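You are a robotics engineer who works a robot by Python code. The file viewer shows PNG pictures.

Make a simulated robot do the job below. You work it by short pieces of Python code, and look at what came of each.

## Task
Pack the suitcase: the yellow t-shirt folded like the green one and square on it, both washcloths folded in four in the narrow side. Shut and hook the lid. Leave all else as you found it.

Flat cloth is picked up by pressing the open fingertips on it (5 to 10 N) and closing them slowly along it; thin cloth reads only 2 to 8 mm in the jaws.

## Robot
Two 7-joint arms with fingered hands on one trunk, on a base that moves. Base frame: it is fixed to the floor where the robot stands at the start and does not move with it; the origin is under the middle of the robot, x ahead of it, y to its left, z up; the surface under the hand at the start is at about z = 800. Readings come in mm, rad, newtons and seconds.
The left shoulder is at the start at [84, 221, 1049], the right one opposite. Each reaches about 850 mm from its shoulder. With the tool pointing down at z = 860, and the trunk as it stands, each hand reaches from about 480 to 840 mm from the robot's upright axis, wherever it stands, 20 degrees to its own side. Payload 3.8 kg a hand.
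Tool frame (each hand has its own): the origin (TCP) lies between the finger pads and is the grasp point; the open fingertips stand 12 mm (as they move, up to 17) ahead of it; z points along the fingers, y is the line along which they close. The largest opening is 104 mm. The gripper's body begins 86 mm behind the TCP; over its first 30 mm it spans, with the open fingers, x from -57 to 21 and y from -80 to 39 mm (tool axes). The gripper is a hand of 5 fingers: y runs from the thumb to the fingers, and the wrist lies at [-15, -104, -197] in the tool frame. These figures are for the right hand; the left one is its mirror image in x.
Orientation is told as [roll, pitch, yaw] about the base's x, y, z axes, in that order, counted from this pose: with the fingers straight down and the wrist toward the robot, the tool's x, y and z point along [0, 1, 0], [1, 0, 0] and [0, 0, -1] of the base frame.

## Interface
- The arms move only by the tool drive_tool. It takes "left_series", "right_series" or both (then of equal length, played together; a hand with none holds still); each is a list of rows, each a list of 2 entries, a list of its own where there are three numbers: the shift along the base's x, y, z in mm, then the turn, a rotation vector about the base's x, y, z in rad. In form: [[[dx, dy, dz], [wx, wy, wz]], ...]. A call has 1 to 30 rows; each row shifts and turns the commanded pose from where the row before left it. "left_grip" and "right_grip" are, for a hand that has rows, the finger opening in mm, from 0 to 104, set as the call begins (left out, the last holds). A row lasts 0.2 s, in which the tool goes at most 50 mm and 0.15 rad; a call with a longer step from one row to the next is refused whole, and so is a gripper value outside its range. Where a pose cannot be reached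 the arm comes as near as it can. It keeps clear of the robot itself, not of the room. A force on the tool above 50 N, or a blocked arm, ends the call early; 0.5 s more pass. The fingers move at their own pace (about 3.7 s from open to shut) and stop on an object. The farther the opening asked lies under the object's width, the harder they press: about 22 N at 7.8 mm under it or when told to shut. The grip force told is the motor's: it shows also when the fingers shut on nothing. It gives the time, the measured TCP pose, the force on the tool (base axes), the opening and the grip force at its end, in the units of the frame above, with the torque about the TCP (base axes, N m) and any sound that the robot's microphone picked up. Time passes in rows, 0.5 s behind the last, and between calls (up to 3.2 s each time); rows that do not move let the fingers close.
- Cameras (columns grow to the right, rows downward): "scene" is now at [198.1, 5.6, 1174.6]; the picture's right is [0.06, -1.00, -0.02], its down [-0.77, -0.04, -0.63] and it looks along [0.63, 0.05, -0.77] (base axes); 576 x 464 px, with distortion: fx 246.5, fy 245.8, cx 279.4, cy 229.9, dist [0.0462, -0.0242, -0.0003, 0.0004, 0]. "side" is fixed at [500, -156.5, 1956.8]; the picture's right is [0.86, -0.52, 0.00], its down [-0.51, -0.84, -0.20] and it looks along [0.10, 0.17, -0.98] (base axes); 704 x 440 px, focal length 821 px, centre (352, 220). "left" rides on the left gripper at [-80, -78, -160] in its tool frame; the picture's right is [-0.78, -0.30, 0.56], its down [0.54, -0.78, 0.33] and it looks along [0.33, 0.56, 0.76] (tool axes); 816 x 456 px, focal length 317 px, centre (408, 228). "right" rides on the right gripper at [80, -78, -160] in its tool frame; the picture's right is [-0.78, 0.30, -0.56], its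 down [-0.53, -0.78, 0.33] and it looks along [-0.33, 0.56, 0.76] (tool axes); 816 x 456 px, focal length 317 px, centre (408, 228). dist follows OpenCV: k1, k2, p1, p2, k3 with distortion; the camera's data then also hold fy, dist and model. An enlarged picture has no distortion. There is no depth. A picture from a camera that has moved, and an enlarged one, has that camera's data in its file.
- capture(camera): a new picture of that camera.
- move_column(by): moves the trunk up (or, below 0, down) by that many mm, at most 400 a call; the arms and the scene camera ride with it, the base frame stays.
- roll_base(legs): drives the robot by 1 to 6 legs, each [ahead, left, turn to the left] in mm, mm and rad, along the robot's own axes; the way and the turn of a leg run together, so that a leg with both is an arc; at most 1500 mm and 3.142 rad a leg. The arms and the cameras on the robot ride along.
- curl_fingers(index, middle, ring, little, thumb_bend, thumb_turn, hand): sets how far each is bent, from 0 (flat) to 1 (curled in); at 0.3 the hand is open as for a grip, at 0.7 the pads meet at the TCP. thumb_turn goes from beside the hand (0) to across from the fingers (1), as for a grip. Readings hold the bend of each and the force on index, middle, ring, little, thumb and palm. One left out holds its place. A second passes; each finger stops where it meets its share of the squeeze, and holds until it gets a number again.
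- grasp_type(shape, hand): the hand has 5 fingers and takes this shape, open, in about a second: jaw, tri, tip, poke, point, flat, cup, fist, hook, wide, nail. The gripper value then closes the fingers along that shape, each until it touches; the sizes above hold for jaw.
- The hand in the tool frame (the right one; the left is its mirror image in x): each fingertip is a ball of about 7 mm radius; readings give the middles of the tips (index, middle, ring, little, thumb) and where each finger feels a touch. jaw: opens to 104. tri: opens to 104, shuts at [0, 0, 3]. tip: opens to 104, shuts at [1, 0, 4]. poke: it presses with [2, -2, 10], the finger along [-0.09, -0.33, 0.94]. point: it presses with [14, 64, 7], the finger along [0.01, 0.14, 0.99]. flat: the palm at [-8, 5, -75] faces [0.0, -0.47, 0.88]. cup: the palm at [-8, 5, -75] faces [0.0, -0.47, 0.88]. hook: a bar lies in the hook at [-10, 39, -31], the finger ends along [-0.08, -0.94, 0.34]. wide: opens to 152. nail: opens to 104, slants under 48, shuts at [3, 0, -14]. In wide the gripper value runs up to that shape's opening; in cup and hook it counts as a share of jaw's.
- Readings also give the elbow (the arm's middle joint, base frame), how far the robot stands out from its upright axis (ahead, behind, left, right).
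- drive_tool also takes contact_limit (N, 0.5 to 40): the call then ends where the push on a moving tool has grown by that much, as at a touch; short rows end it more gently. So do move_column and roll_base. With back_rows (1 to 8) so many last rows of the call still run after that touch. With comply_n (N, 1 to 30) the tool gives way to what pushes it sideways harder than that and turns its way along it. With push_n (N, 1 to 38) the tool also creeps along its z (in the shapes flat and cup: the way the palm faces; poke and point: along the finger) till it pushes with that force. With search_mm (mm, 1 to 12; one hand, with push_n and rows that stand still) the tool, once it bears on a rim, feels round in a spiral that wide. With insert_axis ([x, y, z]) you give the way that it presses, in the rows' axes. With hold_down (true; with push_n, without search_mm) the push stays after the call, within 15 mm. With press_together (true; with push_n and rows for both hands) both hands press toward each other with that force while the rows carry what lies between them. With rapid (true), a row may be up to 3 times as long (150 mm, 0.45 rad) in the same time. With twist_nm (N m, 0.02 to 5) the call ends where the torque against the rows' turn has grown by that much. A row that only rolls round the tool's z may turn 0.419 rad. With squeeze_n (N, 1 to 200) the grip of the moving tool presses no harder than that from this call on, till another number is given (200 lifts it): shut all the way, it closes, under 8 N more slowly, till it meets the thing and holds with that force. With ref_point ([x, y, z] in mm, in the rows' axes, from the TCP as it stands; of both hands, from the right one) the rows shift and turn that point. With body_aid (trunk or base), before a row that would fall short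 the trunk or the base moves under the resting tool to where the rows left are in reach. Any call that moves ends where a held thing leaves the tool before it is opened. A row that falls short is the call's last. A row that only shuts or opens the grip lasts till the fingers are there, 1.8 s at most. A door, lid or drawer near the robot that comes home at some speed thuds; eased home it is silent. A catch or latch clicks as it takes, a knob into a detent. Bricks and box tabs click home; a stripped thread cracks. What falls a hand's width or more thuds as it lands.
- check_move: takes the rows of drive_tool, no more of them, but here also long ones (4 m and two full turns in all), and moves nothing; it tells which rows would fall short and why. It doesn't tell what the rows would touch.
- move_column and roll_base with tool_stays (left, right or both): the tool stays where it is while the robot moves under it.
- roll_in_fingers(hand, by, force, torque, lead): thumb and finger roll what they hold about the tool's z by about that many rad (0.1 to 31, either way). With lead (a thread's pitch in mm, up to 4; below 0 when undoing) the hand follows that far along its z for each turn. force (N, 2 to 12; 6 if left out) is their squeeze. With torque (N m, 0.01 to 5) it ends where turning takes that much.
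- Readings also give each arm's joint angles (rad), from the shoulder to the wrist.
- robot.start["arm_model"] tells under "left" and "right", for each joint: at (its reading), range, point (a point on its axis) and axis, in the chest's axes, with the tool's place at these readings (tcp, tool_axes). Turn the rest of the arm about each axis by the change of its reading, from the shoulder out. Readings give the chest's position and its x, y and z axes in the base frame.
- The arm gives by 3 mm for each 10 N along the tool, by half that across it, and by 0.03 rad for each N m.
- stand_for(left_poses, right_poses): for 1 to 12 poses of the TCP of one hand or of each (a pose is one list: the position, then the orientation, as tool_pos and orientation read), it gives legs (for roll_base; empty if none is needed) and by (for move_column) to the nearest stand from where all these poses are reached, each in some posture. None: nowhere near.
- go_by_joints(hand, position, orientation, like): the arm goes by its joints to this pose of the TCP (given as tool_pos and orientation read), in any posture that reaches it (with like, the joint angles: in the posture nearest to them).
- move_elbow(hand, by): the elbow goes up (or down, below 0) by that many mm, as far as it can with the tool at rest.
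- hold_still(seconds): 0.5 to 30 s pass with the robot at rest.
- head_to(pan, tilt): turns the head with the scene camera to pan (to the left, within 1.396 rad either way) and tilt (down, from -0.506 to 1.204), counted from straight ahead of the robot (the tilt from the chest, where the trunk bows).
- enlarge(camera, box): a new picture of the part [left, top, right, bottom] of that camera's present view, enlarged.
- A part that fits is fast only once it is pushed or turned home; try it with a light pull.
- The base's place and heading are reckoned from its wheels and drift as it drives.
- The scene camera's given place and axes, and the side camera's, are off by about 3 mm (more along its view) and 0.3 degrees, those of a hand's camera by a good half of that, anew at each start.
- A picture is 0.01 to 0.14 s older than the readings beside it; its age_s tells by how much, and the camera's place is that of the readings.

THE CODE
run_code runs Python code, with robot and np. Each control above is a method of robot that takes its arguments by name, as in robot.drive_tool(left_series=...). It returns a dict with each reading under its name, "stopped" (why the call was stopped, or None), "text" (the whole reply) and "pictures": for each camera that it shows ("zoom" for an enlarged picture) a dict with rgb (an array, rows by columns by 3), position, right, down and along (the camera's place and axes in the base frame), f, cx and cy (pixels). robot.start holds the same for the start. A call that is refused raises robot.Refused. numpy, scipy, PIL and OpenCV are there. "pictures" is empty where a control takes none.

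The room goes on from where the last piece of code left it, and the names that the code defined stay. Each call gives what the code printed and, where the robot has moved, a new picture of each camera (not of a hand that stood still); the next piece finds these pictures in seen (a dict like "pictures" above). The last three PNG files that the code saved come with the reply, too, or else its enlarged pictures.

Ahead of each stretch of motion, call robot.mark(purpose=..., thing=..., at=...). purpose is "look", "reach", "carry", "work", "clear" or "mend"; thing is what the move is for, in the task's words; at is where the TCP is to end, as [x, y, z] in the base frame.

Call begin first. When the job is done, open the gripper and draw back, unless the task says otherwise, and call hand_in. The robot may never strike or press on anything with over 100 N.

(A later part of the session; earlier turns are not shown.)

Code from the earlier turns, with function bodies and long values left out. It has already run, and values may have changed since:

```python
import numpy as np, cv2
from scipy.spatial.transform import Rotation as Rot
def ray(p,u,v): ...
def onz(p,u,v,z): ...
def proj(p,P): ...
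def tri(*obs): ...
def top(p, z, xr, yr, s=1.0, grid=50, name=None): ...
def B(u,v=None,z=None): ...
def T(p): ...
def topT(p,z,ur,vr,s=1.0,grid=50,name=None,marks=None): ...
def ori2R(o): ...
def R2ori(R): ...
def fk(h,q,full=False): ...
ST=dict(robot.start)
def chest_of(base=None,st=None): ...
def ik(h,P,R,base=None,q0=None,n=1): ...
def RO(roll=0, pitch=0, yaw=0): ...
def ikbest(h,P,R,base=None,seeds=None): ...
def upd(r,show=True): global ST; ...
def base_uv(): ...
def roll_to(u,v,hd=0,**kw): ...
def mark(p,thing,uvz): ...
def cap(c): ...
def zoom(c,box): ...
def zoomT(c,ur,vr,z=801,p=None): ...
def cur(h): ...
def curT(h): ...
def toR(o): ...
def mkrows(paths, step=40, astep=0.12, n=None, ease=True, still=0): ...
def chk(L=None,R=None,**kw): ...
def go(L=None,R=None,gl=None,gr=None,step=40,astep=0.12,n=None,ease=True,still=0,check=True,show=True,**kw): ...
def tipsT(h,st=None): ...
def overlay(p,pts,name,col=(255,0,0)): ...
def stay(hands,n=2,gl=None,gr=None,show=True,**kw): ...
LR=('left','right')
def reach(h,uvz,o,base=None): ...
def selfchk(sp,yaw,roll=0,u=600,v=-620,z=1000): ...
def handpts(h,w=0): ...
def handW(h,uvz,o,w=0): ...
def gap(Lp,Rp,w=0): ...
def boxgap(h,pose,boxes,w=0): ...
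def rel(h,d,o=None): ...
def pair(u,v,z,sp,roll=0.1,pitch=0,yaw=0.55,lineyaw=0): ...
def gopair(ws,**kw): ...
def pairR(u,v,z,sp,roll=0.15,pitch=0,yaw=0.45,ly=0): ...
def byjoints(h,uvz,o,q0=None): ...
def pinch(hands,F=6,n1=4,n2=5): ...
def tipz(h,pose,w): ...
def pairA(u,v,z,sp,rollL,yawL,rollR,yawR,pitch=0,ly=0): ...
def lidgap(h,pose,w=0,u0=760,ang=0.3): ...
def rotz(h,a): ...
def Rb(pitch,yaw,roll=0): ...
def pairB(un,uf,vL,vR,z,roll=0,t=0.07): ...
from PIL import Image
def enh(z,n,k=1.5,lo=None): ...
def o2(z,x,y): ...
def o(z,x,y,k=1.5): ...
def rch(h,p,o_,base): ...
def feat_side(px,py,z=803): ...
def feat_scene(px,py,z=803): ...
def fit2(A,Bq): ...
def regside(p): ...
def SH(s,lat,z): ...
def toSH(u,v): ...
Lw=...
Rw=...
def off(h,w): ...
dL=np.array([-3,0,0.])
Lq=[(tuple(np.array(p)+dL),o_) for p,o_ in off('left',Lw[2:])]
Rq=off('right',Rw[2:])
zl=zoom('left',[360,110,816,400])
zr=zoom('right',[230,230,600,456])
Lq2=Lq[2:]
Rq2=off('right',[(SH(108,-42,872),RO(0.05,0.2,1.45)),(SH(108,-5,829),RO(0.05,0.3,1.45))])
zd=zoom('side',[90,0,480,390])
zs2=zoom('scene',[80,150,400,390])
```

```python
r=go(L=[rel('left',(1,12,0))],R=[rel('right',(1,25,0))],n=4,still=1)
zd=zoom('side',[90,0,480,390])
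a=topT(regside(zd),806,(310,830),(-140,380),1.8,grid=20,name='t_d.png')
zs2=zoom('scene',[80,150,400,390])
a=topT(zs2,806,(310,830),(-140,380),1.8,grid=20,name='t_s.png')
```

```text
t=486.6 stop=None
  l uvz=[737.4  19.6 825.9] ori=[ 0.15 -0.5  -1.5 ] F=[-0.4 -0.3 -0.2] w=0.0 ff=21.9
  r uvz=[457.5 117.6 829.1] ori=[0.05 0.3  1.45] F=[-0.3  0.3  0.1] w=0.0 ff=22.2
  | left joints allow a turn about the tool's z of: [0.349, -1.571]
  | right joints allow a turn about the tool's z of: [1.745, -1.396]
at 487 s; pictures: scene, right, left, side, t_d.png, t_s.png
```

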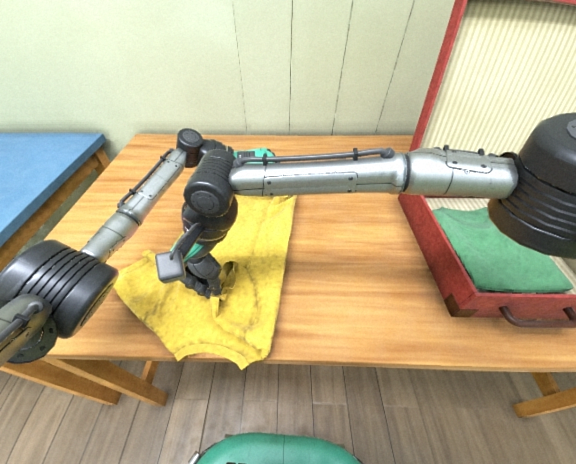

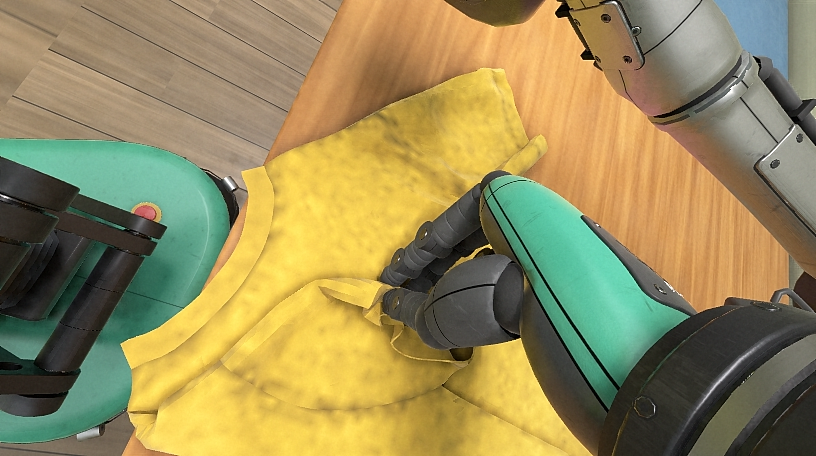

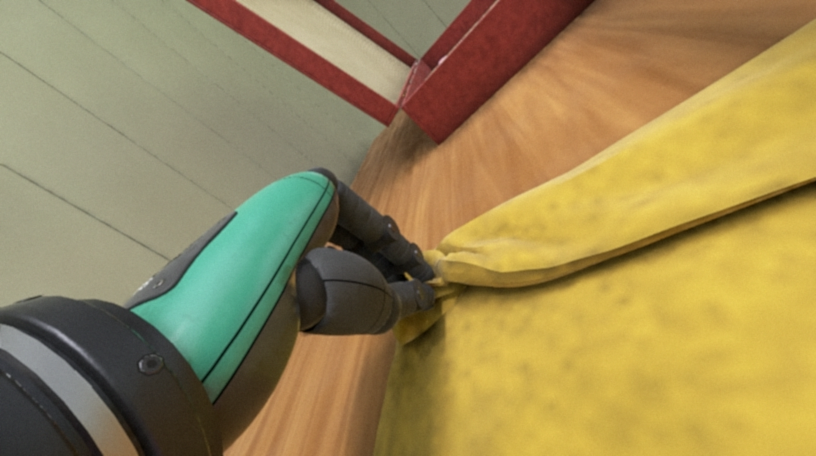

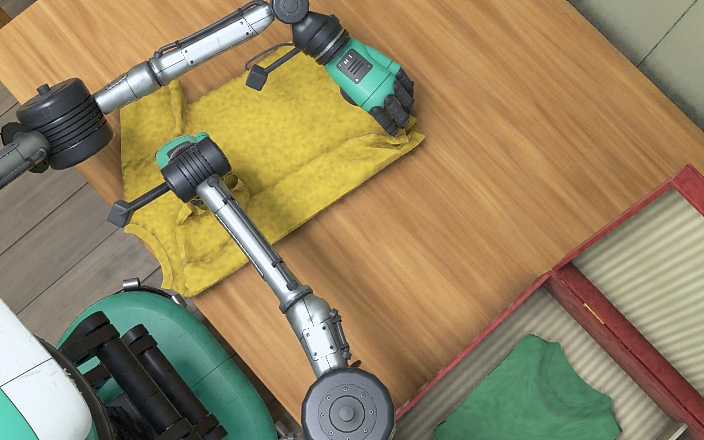

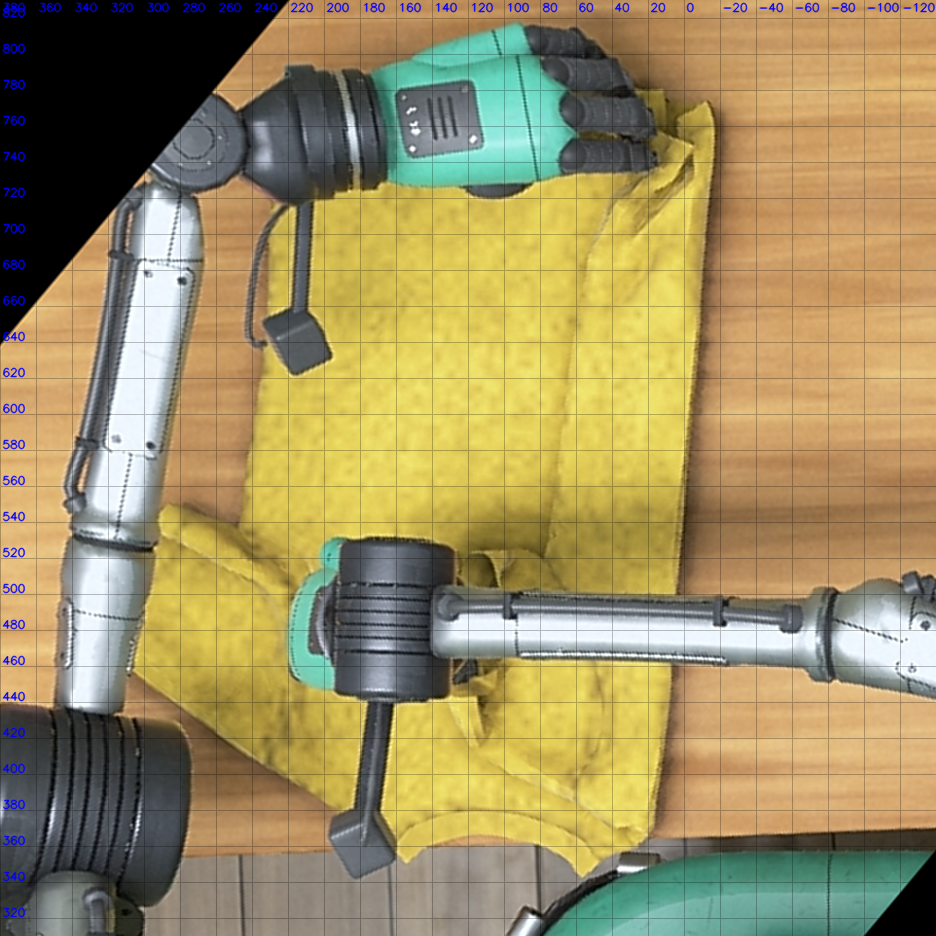

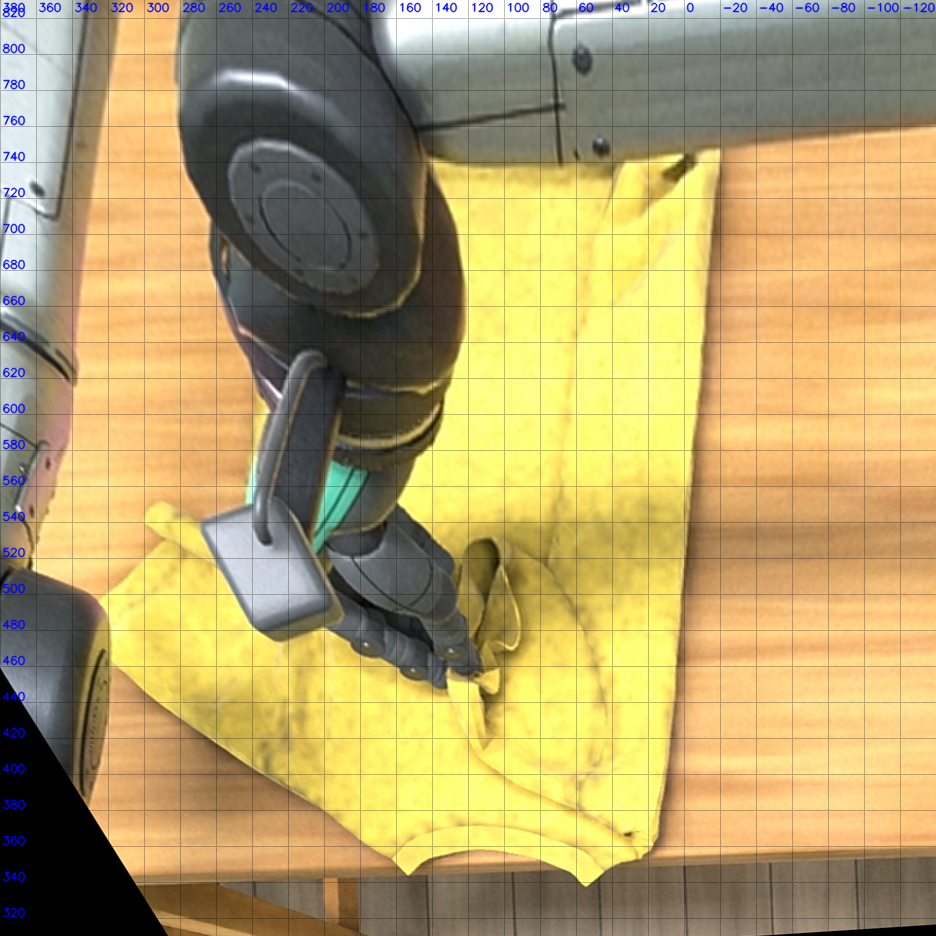

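```python
mark('clear','yellow t-shirt',(735,120,890))
oL1=RO(0.15,-0.5,-1.5); oR1=RO(0.05,0.3,1.45)
Lw=[((738,66,829),RO(0.12,-0.42,-1.5)),((735,120,890),RO(0.05,-0.2,-1.4))]
Rw=[((459,162,830),RO(0.05,0.28,1.45)),((465,165,900),RO(0.05,0.1,1.3))]
print([gap(a_,b_,24) for a_,b_ in zip(Lw,Rw)])
r=go(L=[rel('left',(0.5,12,1))],R=[rel('right',(0.5,12,0))],n=4,ease=False,gl=24,gr=24)
r=go(L=Lw[:1],R=Rw[:1],step=12)
r=go(L=Lw[1:],R=Rw[1:],step=25)
```

```text
[75.1, 83.1]
t=487.9 stop=None
  l uvz=[738.1  31.9 826.2] ori=[ 0.15 -0.5  -1.5 ] F=[ 0.2 -0.  -0.1] w=23.9 ff=0.0
  r uvz=[458.1 129.3 828.4] ori=[0.05 0.3  1.45] F=[-0.2  0.1  0.2] w=23.8 ff=0.1
  | left joints allow a turn about the tool's z of: [0.349, -1.571]
  | right joints allow a turn about the tool's z of: [1.745, -1.396]
t=489.2 stop=None
  l uvz=[737.8  66.4 829.3] ori=[ 0.12 -0.42 -1.5 ] F=[ 0.  -0.5 -0.4] w=23.9 ff=0.1
  r uvz=[458.6 162.8 830. ] ori=[0.05 0.28 1.45] F=[-0.  -0.1  0.1] w=23.9 ff=0.0
  | left joints allow a turn about the tool's z of: [0.349, -1.92]
  | right joints allow a turn about the tool's z of: [1.396, -1.047]
t=490.7 stop=None
  l uvz=[735.  119.9 890.5] ori=[ 0.05 -0.2  -1.4 ] F=[ 0.1 -0.4  0. ] w=23.9 ff=0.0
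  r uvz=[465.3 164.4 900.4] ori=[0.04 0.1  1.3 ] F=[-0.1  0.2  0.2] w=23.9 ff=0.1
  | left joints allow a turn about the tool's z of: [0.349, -2.443]
  | right joints allow a turn about the tool's z of: [1.92, -1.571]
at 491 s; pictures: scene, right, left, side
```

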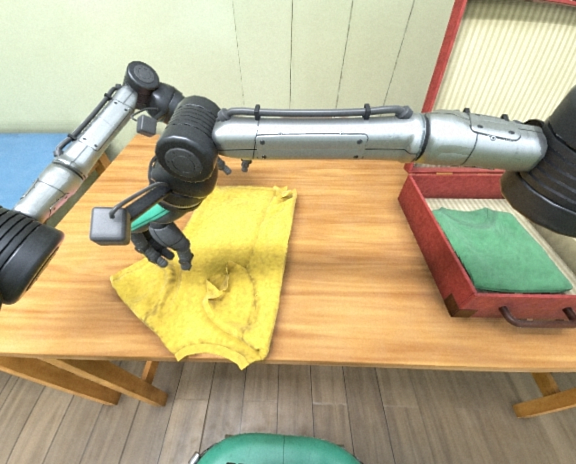

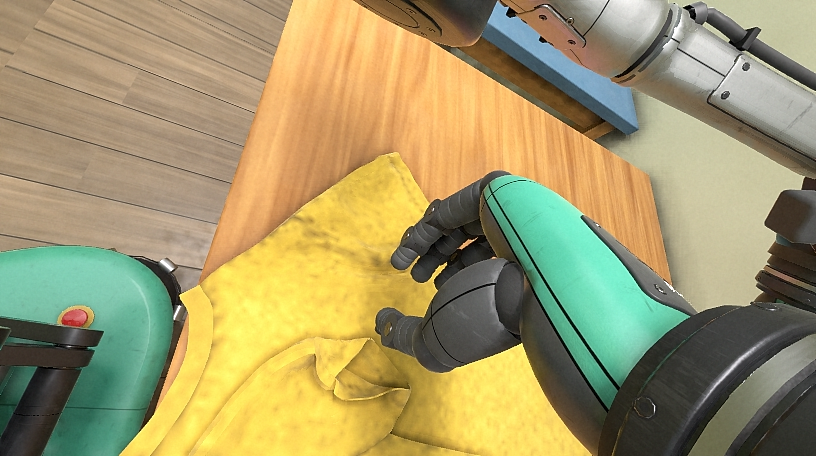

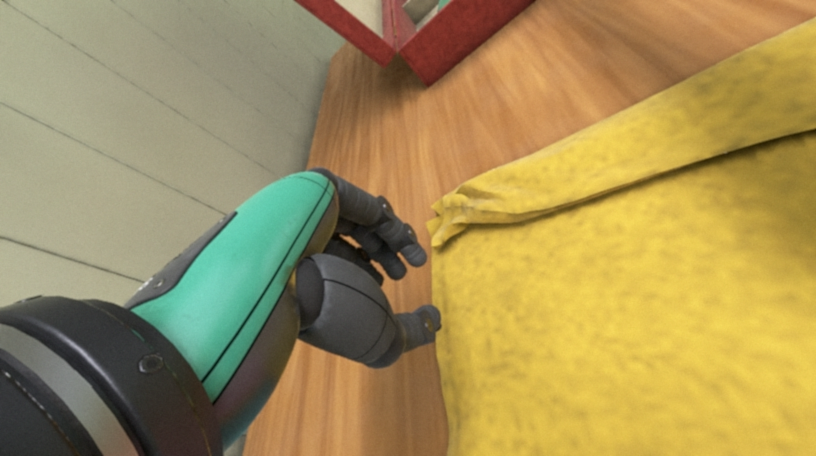

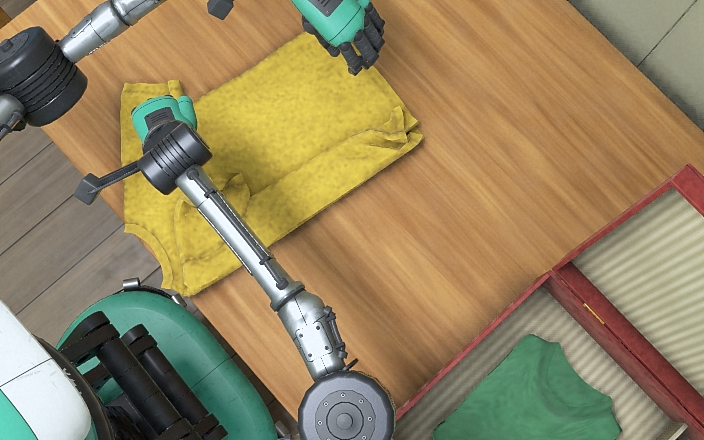

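```python
zr=zoom('right',[270,310,450,456]); zl=zoom('left',[410,160,560,280]); zs=zoom('scene',[180,250,280,340])
for z,n in ((zs,'z_s'),(zl,'z_l'),(zr,'z_r')):
    im=Image.fromarray(z['rgb']); im=im.resize((int(im.width*1.4),int(im.height*1.4)),Image.LANCZOS); im.save(n+'.png')
```

```text
at 491 s; pictures: z_s.png, z_l.png, z_r.png
```

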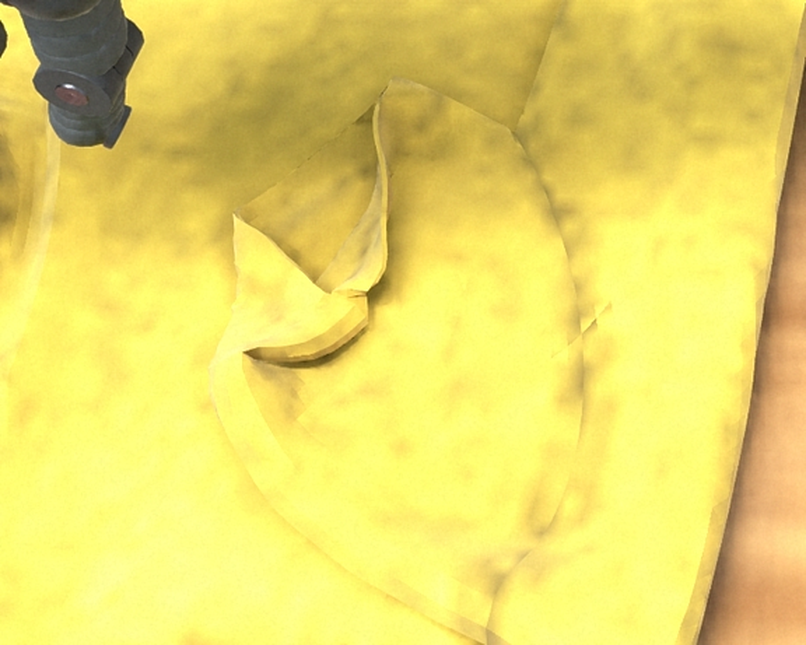

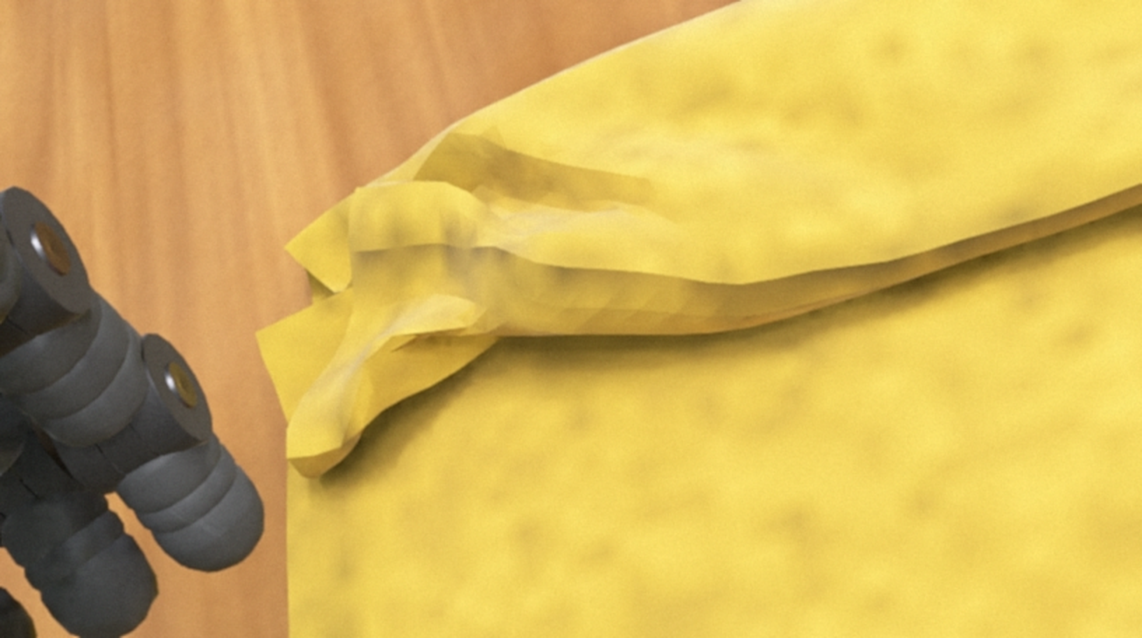

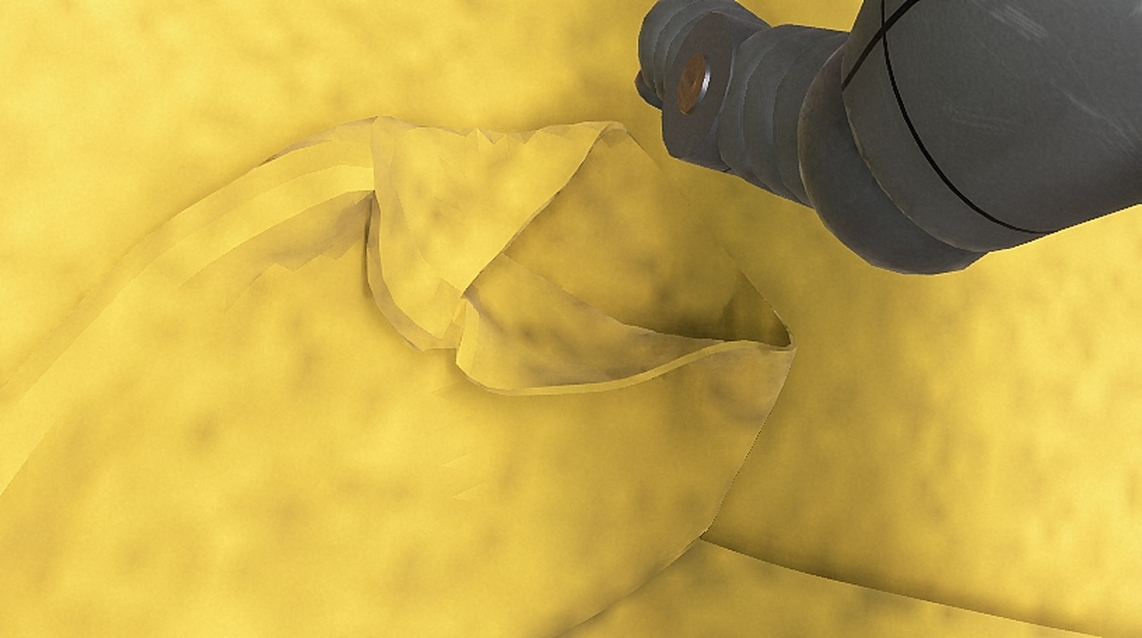

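```python
print(ST['stands out'],ST['robot x, y, heading'],base_uv())
ps=seen['scene']
print([np.round(T(onz(ps,x,y,800))) for x,y in ((103,134),(60,160),(0,215))])
pr=seen['right']; print([np.round(T(onz(pr,x,y,800))) for x,y in ((637,128),(560,85),(490,45))])
print(ST['left_joint angles'],ST['right_joint angles'])
for p,o_,h in (((485,320,818),RO(-0.05,0,-1.6),'left'),((462,75,828),RO(-0.05,0.3,-1.6),'left'),((762,203,818),RO(-0.1,0,0.95),'right'),((752,120,828),RO(-0.15,-0.5,1.35),'right')):
    print([ (b_,rch(h,p,o_,b_)[0], np.round(rch(h,p,o_,b_)[1][3],2)) for b_ in ((80,190,0),(90,200,0),(75,170,0))])
```

```text
[720.0, 380.0, 400.0, 350.0] [74.4, -5.5, 0.185] (array([ 72.1, -19.2]), -0.002)
[array([1055.,  672.,  800.]), array([885., 715., 800.]), array([641., 703., 800.])]
[array([1042.,  652.,  800.]), array([784., 616., 800.]), array([616., 595., 800.])]
[1.363, 0.442, -0.705, 0.932, 1.6, -1.421, -1.143] [1.859, 0.138, -1.597, 1.696, 1.532, -1.009, 0.311]
[((80, 190, 0), 0, np.float64(2.05)), ((90, 200, 0), 0, np.float64(2.09)), ((75, 170, 0), 0, np.float64(2.02))]
[((80, 190, 0), 0, np.float64(1.7)), ((90, 200, 0), 0, np.float64(1.71)), ((75, 170, 0), 0, np.float64(1.74))]
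[((80, 190, 0), 0, np.float64(0.99)), ((90, 200, 0), 0, np.float64(1.08)), ((75, 170, 0), 0, np.float64(0.9))]
[((80, 190, 0), 0, np.float64(1.05)), ((90, 200, 0), 0, np.float64(1.12)), ((75, 170, 0), 0, np.float64(1.02))]
at 491 s; pictures: none, as the robot has not moved
```

```python
mark('reach','yellow t-shirt',(485,320,816))
roll_to(80,180,tool_stays='right')
Lw=[((620,375,900),RO(0,-0.05,-1.45)),((490,365,885),RO(-0.05,0,-1.55))]
Rw=[((610,135,900),RO(0,0,1.1)),((750,150,880),RO(-0.05,0,0.95))]
L0=(curT('left'),RO(0.05,-0.2,-1.4)); R00=(curT('right'),RO(0.04,0.1,1.3))
def lerpgap(A0,A1,B0,B1,w=30,n=6):
    from scipy.spatial.transform import Slerp
    out=[]
    for t in np.linspace(0,1,n):
        def ip(a,b): return ((1-t)*np.array(a[0])+t*np.array(b[0]), Slerp([0,1],Rot.from_matrix([toR(a[1]),toR(b[1])]))(t).as_matrix())
        out.append(gap(ip(A0,A1),ip(B0,B1),w))
    return out
print(lerpgap(L0,Lw[0],R00,Rw[0]),lerpgap(Lw[0],Lw[1],Rw[0],Rw[1]))
chk(L=Lw,R=Rw)
```

```text
t=495.1 stop=None
  l uvz=[741.  318.1 889.9] ori=[ 0.05 -0.2  -1.39] F=[-0.2 -0.1 -0.4] w=23.9 ff=0.1
  r uvz=[465.4 161.9 900.5] ori=[0.05 0.1  1.31] F=[-0.3  0.4  0.2] w=23.9 ff=0.0
base (array([ 73.8, 176.5]), 0.012)
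[208.9, 171.1, 143.4, 132.5, 127.4, 135.9] [135.9, 136.5, 143.8, 165.6, 195.8, 198.5]
rows 9 every row is in reach
at 495 s; pictures: scene, left, side
```

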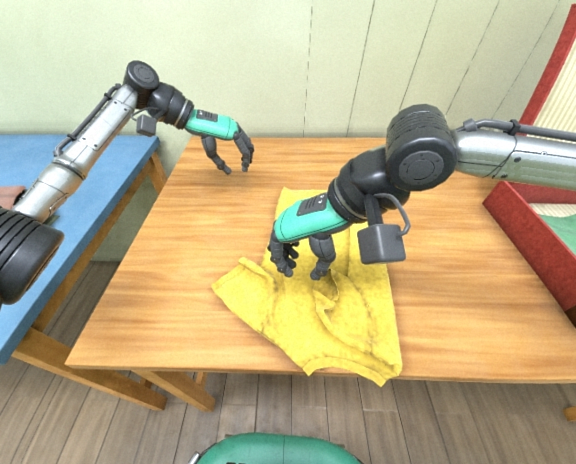

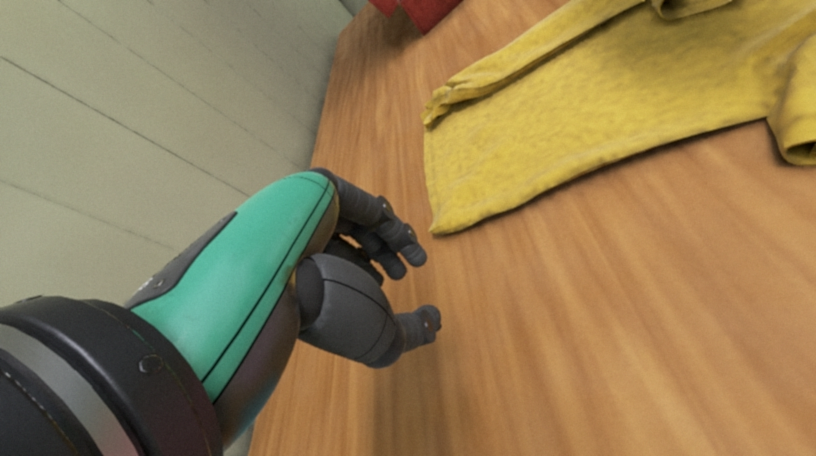

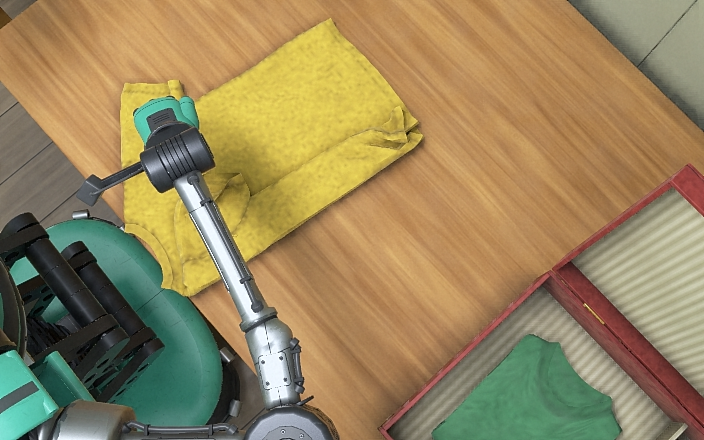

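```python
Lw=[((620,375,900),RO(0,-0.05,-1.45)),((490,355,880),RO(-0.05,0,-1.55))]
Rw=[((610,135,900),RO(0,0,1.1)),((748,160,870),RO(-0.08,0,1.0))]
r=go(L=Lw,R=Rw,gl=28,gr=25,step=40)
print(ST['left_joint angles'],ST['right_joint angles'],T(ST['left_elbow']),T(ST['right_elbow']))
zs2=zoom('scene',[190,160,430,400])
a=topT(zs2,805,(310,830),(-60,380),1.8,grid=20,name='t_s.png')
zl=zoom('left',[380,150,600,360]); zr=zoom('right',[230,150,440,340])
a=topT(zl,805,(420,570),(230,370),4,grid=10); b=topT(zr,805,(700,810),(140,260),5,grid=10)
a=topT(zl,805,(420,570),(230,370),4,grid=10,name='t_l.png'); b=topT(zr,805,(700,810),(140,260),5,grid=10,name='t_r.png')
```

```text
t=497.4 stop=None
  l uvz=[489.1 354.5 880.5] ori=[-0.05  0.   -1.55] F=[ 0.1 -0.2 -0.4] w=27.3 ff=0.0
  r uvz=[747.1 159.5 869.6] ori=[-0.08  0.    1.  ] F=[-0.3  0.1  0.3] w=23.9 ff=0.1
  | left joints allow a turn about the tool's z of: [2.618, -3.665]
  | right joints allow a turn about the tool's z of: [2.094, -0.524]
[0.878, 1.072, -0.571, 2.053, 1.782, -1.454, -0.759] [1.717, 0.394, -1.531, 1.131, 1.627, -0.922, -0.328] [256.79353273 646.63212227 984.        ] [ 428.59183408 -127.91031921 1073.1       ]
at 497 s; pictures: scene, right, left, side, t_s.png, t_l.png, t_r.png
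```

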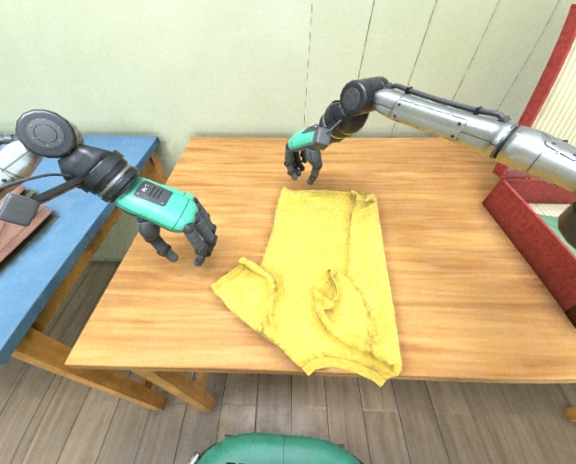

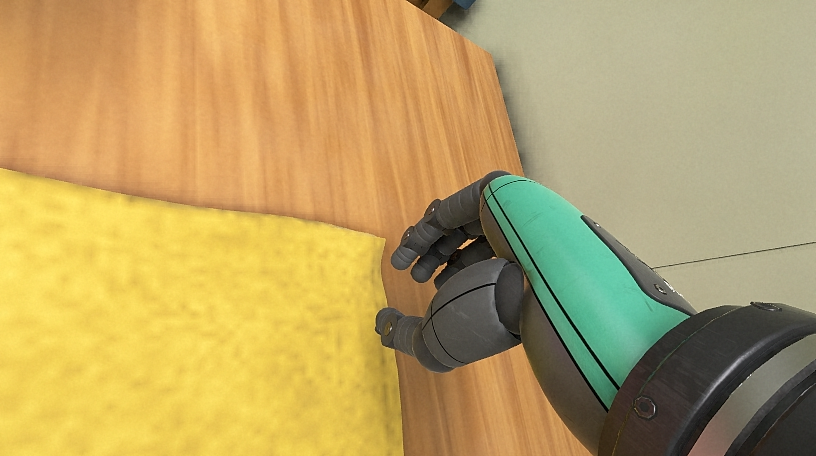

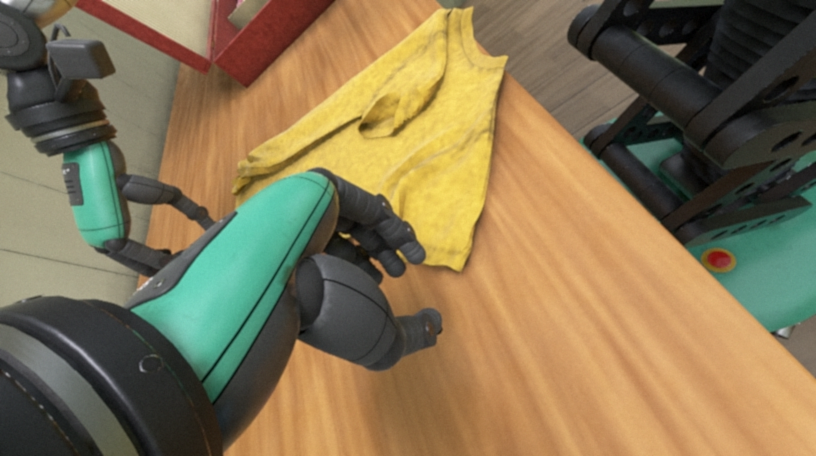

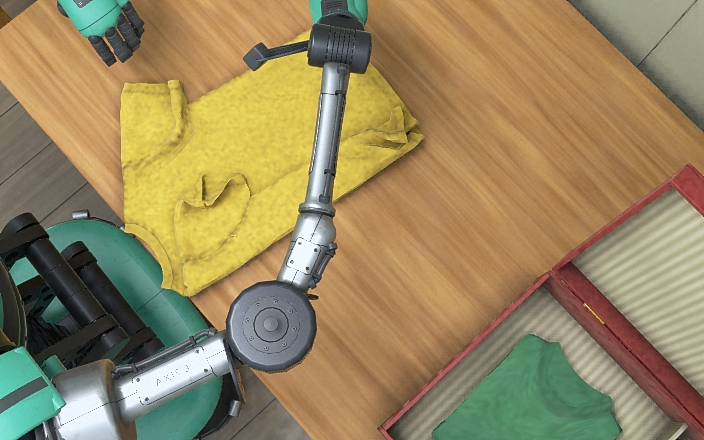

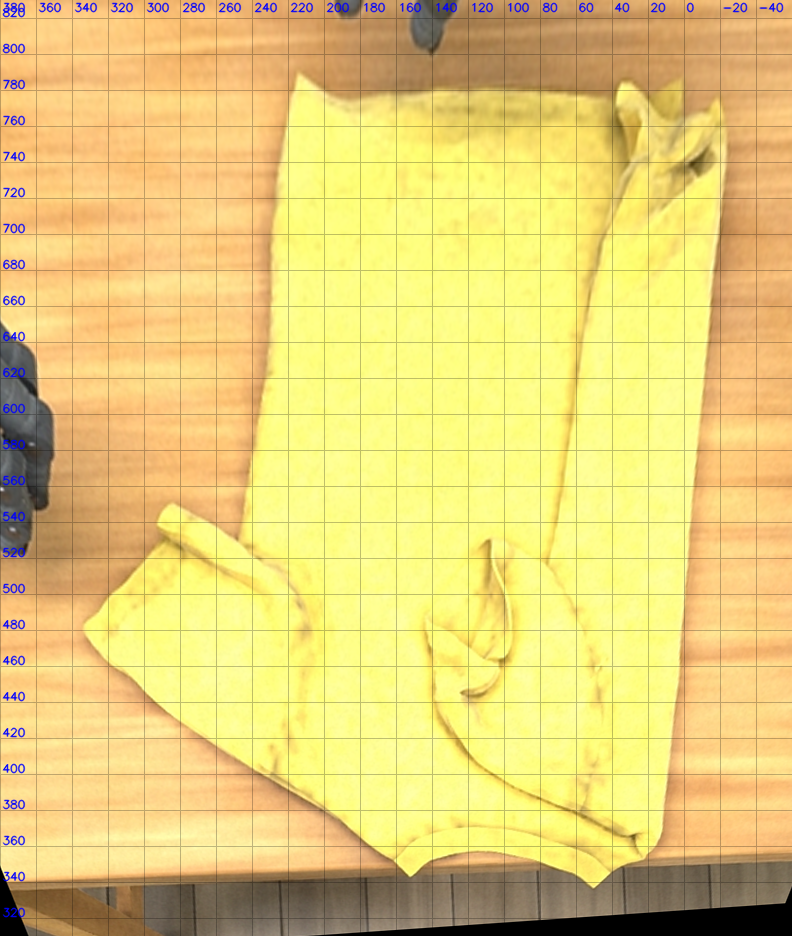

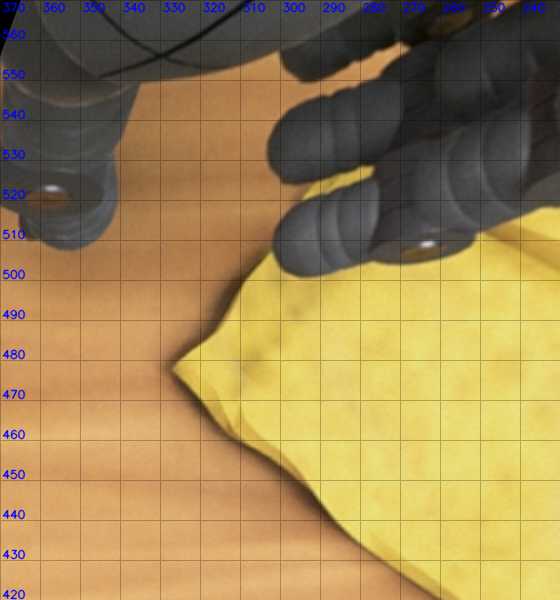

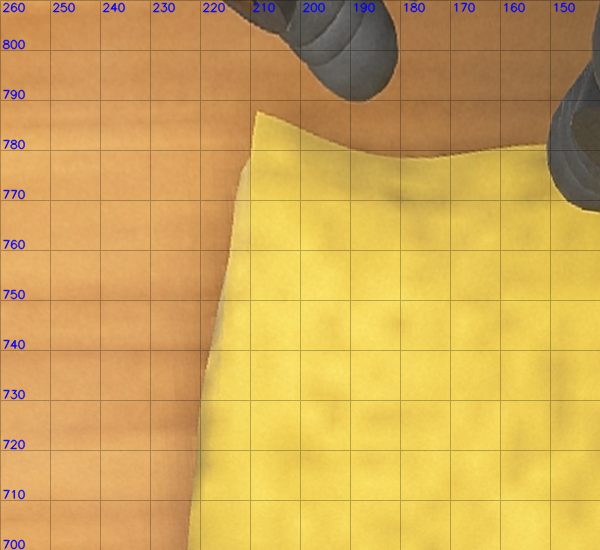

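```python
oLs=RO(-0.05,0,-1.88); oRs=RO(-0.1,0,1.33)
Lw=[((468,300,848),oLs),((468,295,820),oLs),((463,250,872),RO(-0.05,0.05,-1.8)),((455,185,900),RO(-0.05,0.1,-1.7)),((446,115,872),RO(-0.05,0.2,-1.58)),((438,68,833),RO(-0.05,0.3,-1.48))]
Rw=[((759,188,846),oRs),((759,190,820),oRs),((757,175,838),RO(-0.1,-0.1,1.35)),((755,153,847),RO(-0.1,-0.25,1.37)),((753,134,840),RO(-0.1,-0.42,1.39)),((751,119,826),RO(-0.1,-0.55,1.4))]
chk(L=Lw,R=Rw); print([gap(a_,b_,0) for a_,b_ in zip(Lw,Rw)])
```

```text
rows 12 every row is in reach
[164.2, 160.3, 137.8, 121.2, 107.1, 101.4]
at 497 s; pictures: scene, side
```

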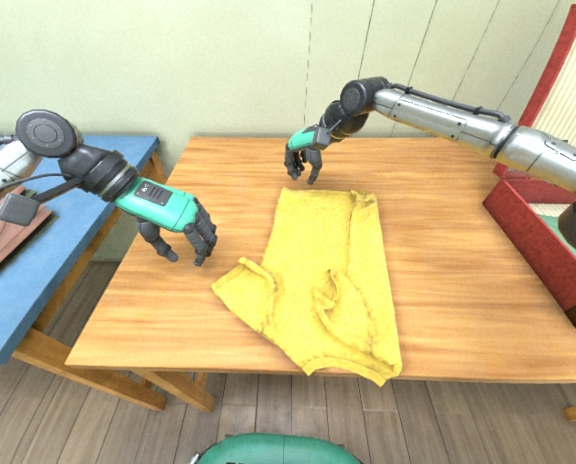

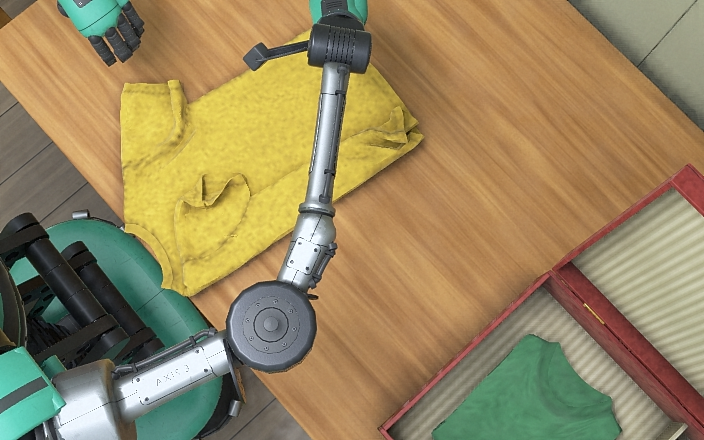

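```python
Lw[-1]=((442,68,833),Lw[-1][1]); Lw[-2]=((449,115,872),Lw[-2][1])
r=go(L=Lw[:2],R=Rw[:2],step=25)
print(tipsT('left'),tipsT('right'),T(ST['left_elbow']))
zl=zoom('left',[340,200,520,380]); zr=zoom('right',[290,200,470,380])
Image.fromarray(np.hstack([zl['rgb'][:,150:666],zr['rgb'][:,150:666]])).save('z_lr.png')
```

```text
t=498.9 stop=None
  l uvz=[468.4 294.9 819.7] ori=[-0.05  0.   -1.88] F=[-0.1 -0.3  0.2] w=27.3 ff=0.1
  r uvz=[760.  190.6 820.2] ori=[-0.1  -0.    1.33] F=[-0.3  0.4  0.5] w=23.9 ff=0.0
  | left joints allow a turn about the tool's z of: [2.443, -2.269]
  | right joints allow a turn about the tool's z of: [2.269, -0.175]
[[456.  277.6 816.1]
 [472.8 272.2 815.1]
 [487.  266.  817.8]
 [502.5 258.6 830. ]
 [475.1 315.9 817.1]] [[759.  210.5 815.6]
 [775.2 205.9 817.3]
 [792.1 203.7 823.1]
 [805.2 201.1 836.8]
 [755.3 171.4 816.6]] [289.8734358  605.76979226 942.        ]
at 499 s; pictures: scene, right, left, side, z_lr.png
```

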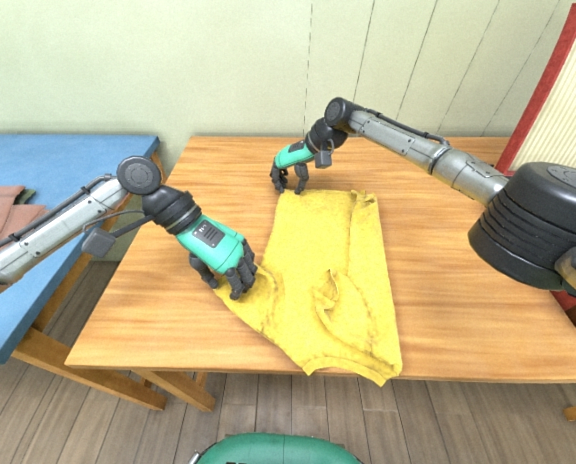

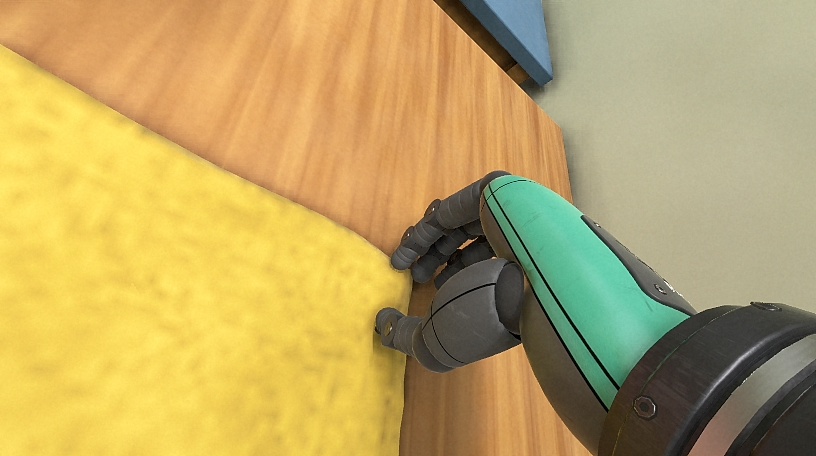

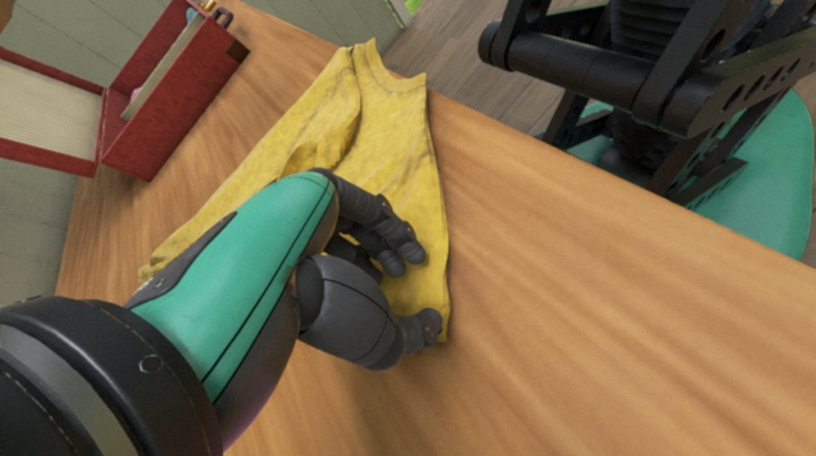

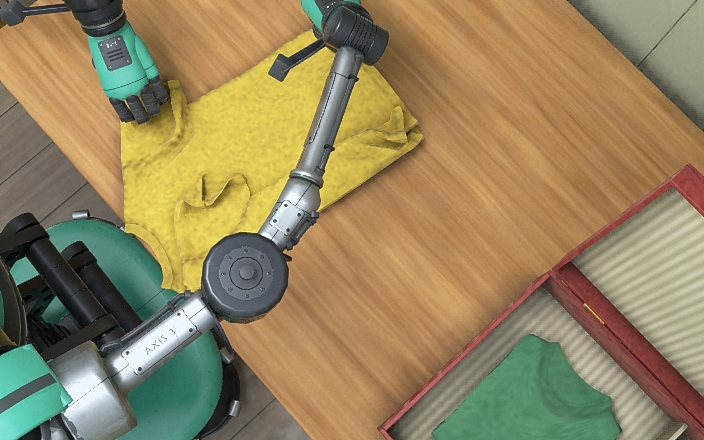

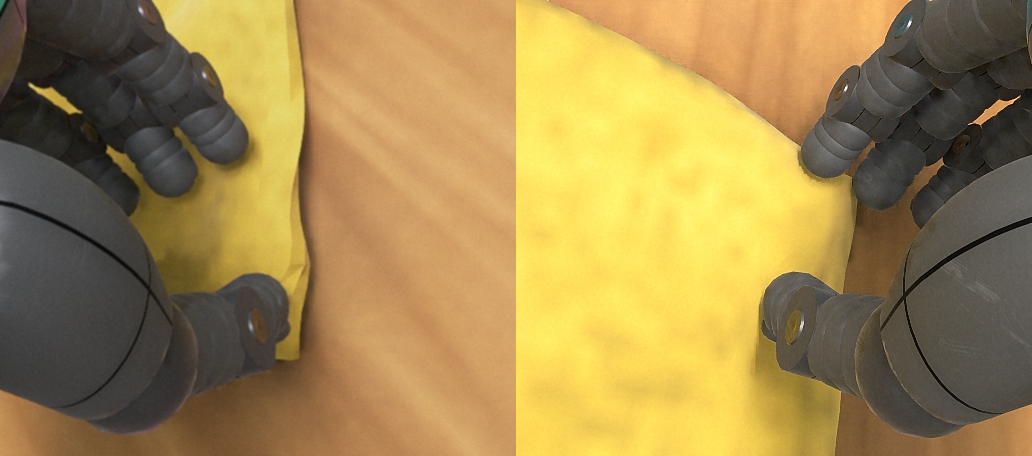

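```python
tp=tipsT('right')
b=topT(zr,805,(720,800),(150,240),7,grid=10,name='t_r.png',marks=[tuple(t_[:2]) for t_ in tp])
```

```text
at 499 s; pictures: t_r.png
```

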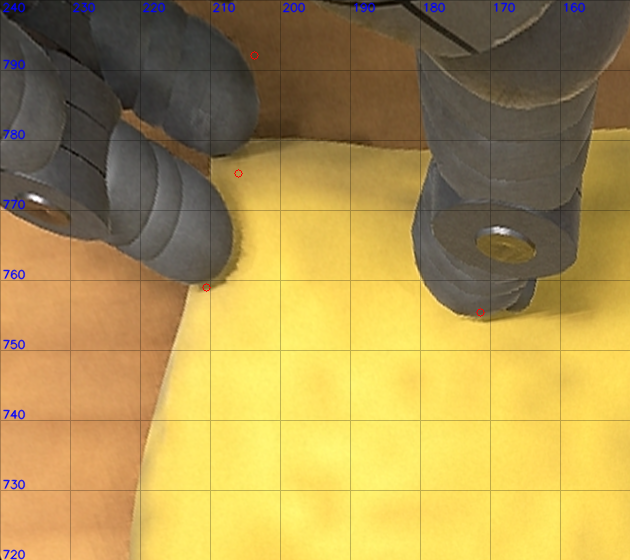

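```python
go(L=[rel('left',(0,0,-2))],R=[rel('right',(-3,-3,-2))],n=1,show=False)
r=pinch(LR,F=6)
mark('work','yellow t-shirt',Lw[-1][0])
Rq=[(tuple(np.array(p)+[-3,0,0]),o_) for p,o_ in Rw[2:]]; Lq=Lw[2:]
r=go(L=Lq[:1],R=Rq[:1],step=18)
if r['left_finger_force']>6 and r['right_finger_force']>6:
    r=go(L=Lq[1:],R=Rq[1:],step=18,still=1)
zd=zoom('side',[90,0,480,390])
a=topT(regside(zd),806,(310,830),(-60,380),1.8,grid=20,name='t_d.png')
zs2=zoom('scene',[190,160,430,400])
a=topT(zs2,806,(310,830),(-60,380),1.8,grid=20,name='t_s.png')
```

```text
t=503.7 stop=None
  l uvz=[467.3 294.9 811.6] ori=[-0.04  0.   -1.88] F=[0.6 0.2 6.8] w=0.0 ff=22.2
  r uvz=[756.6 187.8 814.3] ori=[-0.1  -0.01  1.33] F=[-1.6  0.3  6.6] w=0.0 ff=22.0
  | left joints allow a turn about the tool's z of: [2.443, -2.269]
  | right joints allow a turn about the tool's z of: [2.269, -0.175]
t=505.8 stop=None
  l uvz=[463.3 251.2 869. ] ori=[-0.05  0.04 -1.8 ] F=[-0.4 -0.2  0. ] w=0.0 ff=21.7
  r uvz=[754.8 174.8 834. ] ori=[-0.1  -0.1   1.35] F=[-0.3  0.7  0.1] w=0.0 ff=22.1
  | left joints allow a turn about the tool's z of: [2.618, -3.142]
  | right joints allow a turn about the tool's z of: [2.618, -0.175]
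t=509.2 stop=None
  l uvz=[442.7  67.5 832.8] ori=[-0.05  0.3  -1.48] F=[-0.1 -0.1 -0.2] w=0.0 ff=21.6
  r uvz=[747.6 118.7 826.6] ori=[-0.1  -0.55  1.4 ] F=[-0.4  0.8  0.5] w=0.0 ff=22.2
  | left joints allow a turn about the tool's z of: [1.92, -2.269]
  | right joints allow a turn about the tool's z of: [0.698, -0.349]
at 509 s; pictures: scene, right, left, side, t_d.png, t_s.png
```

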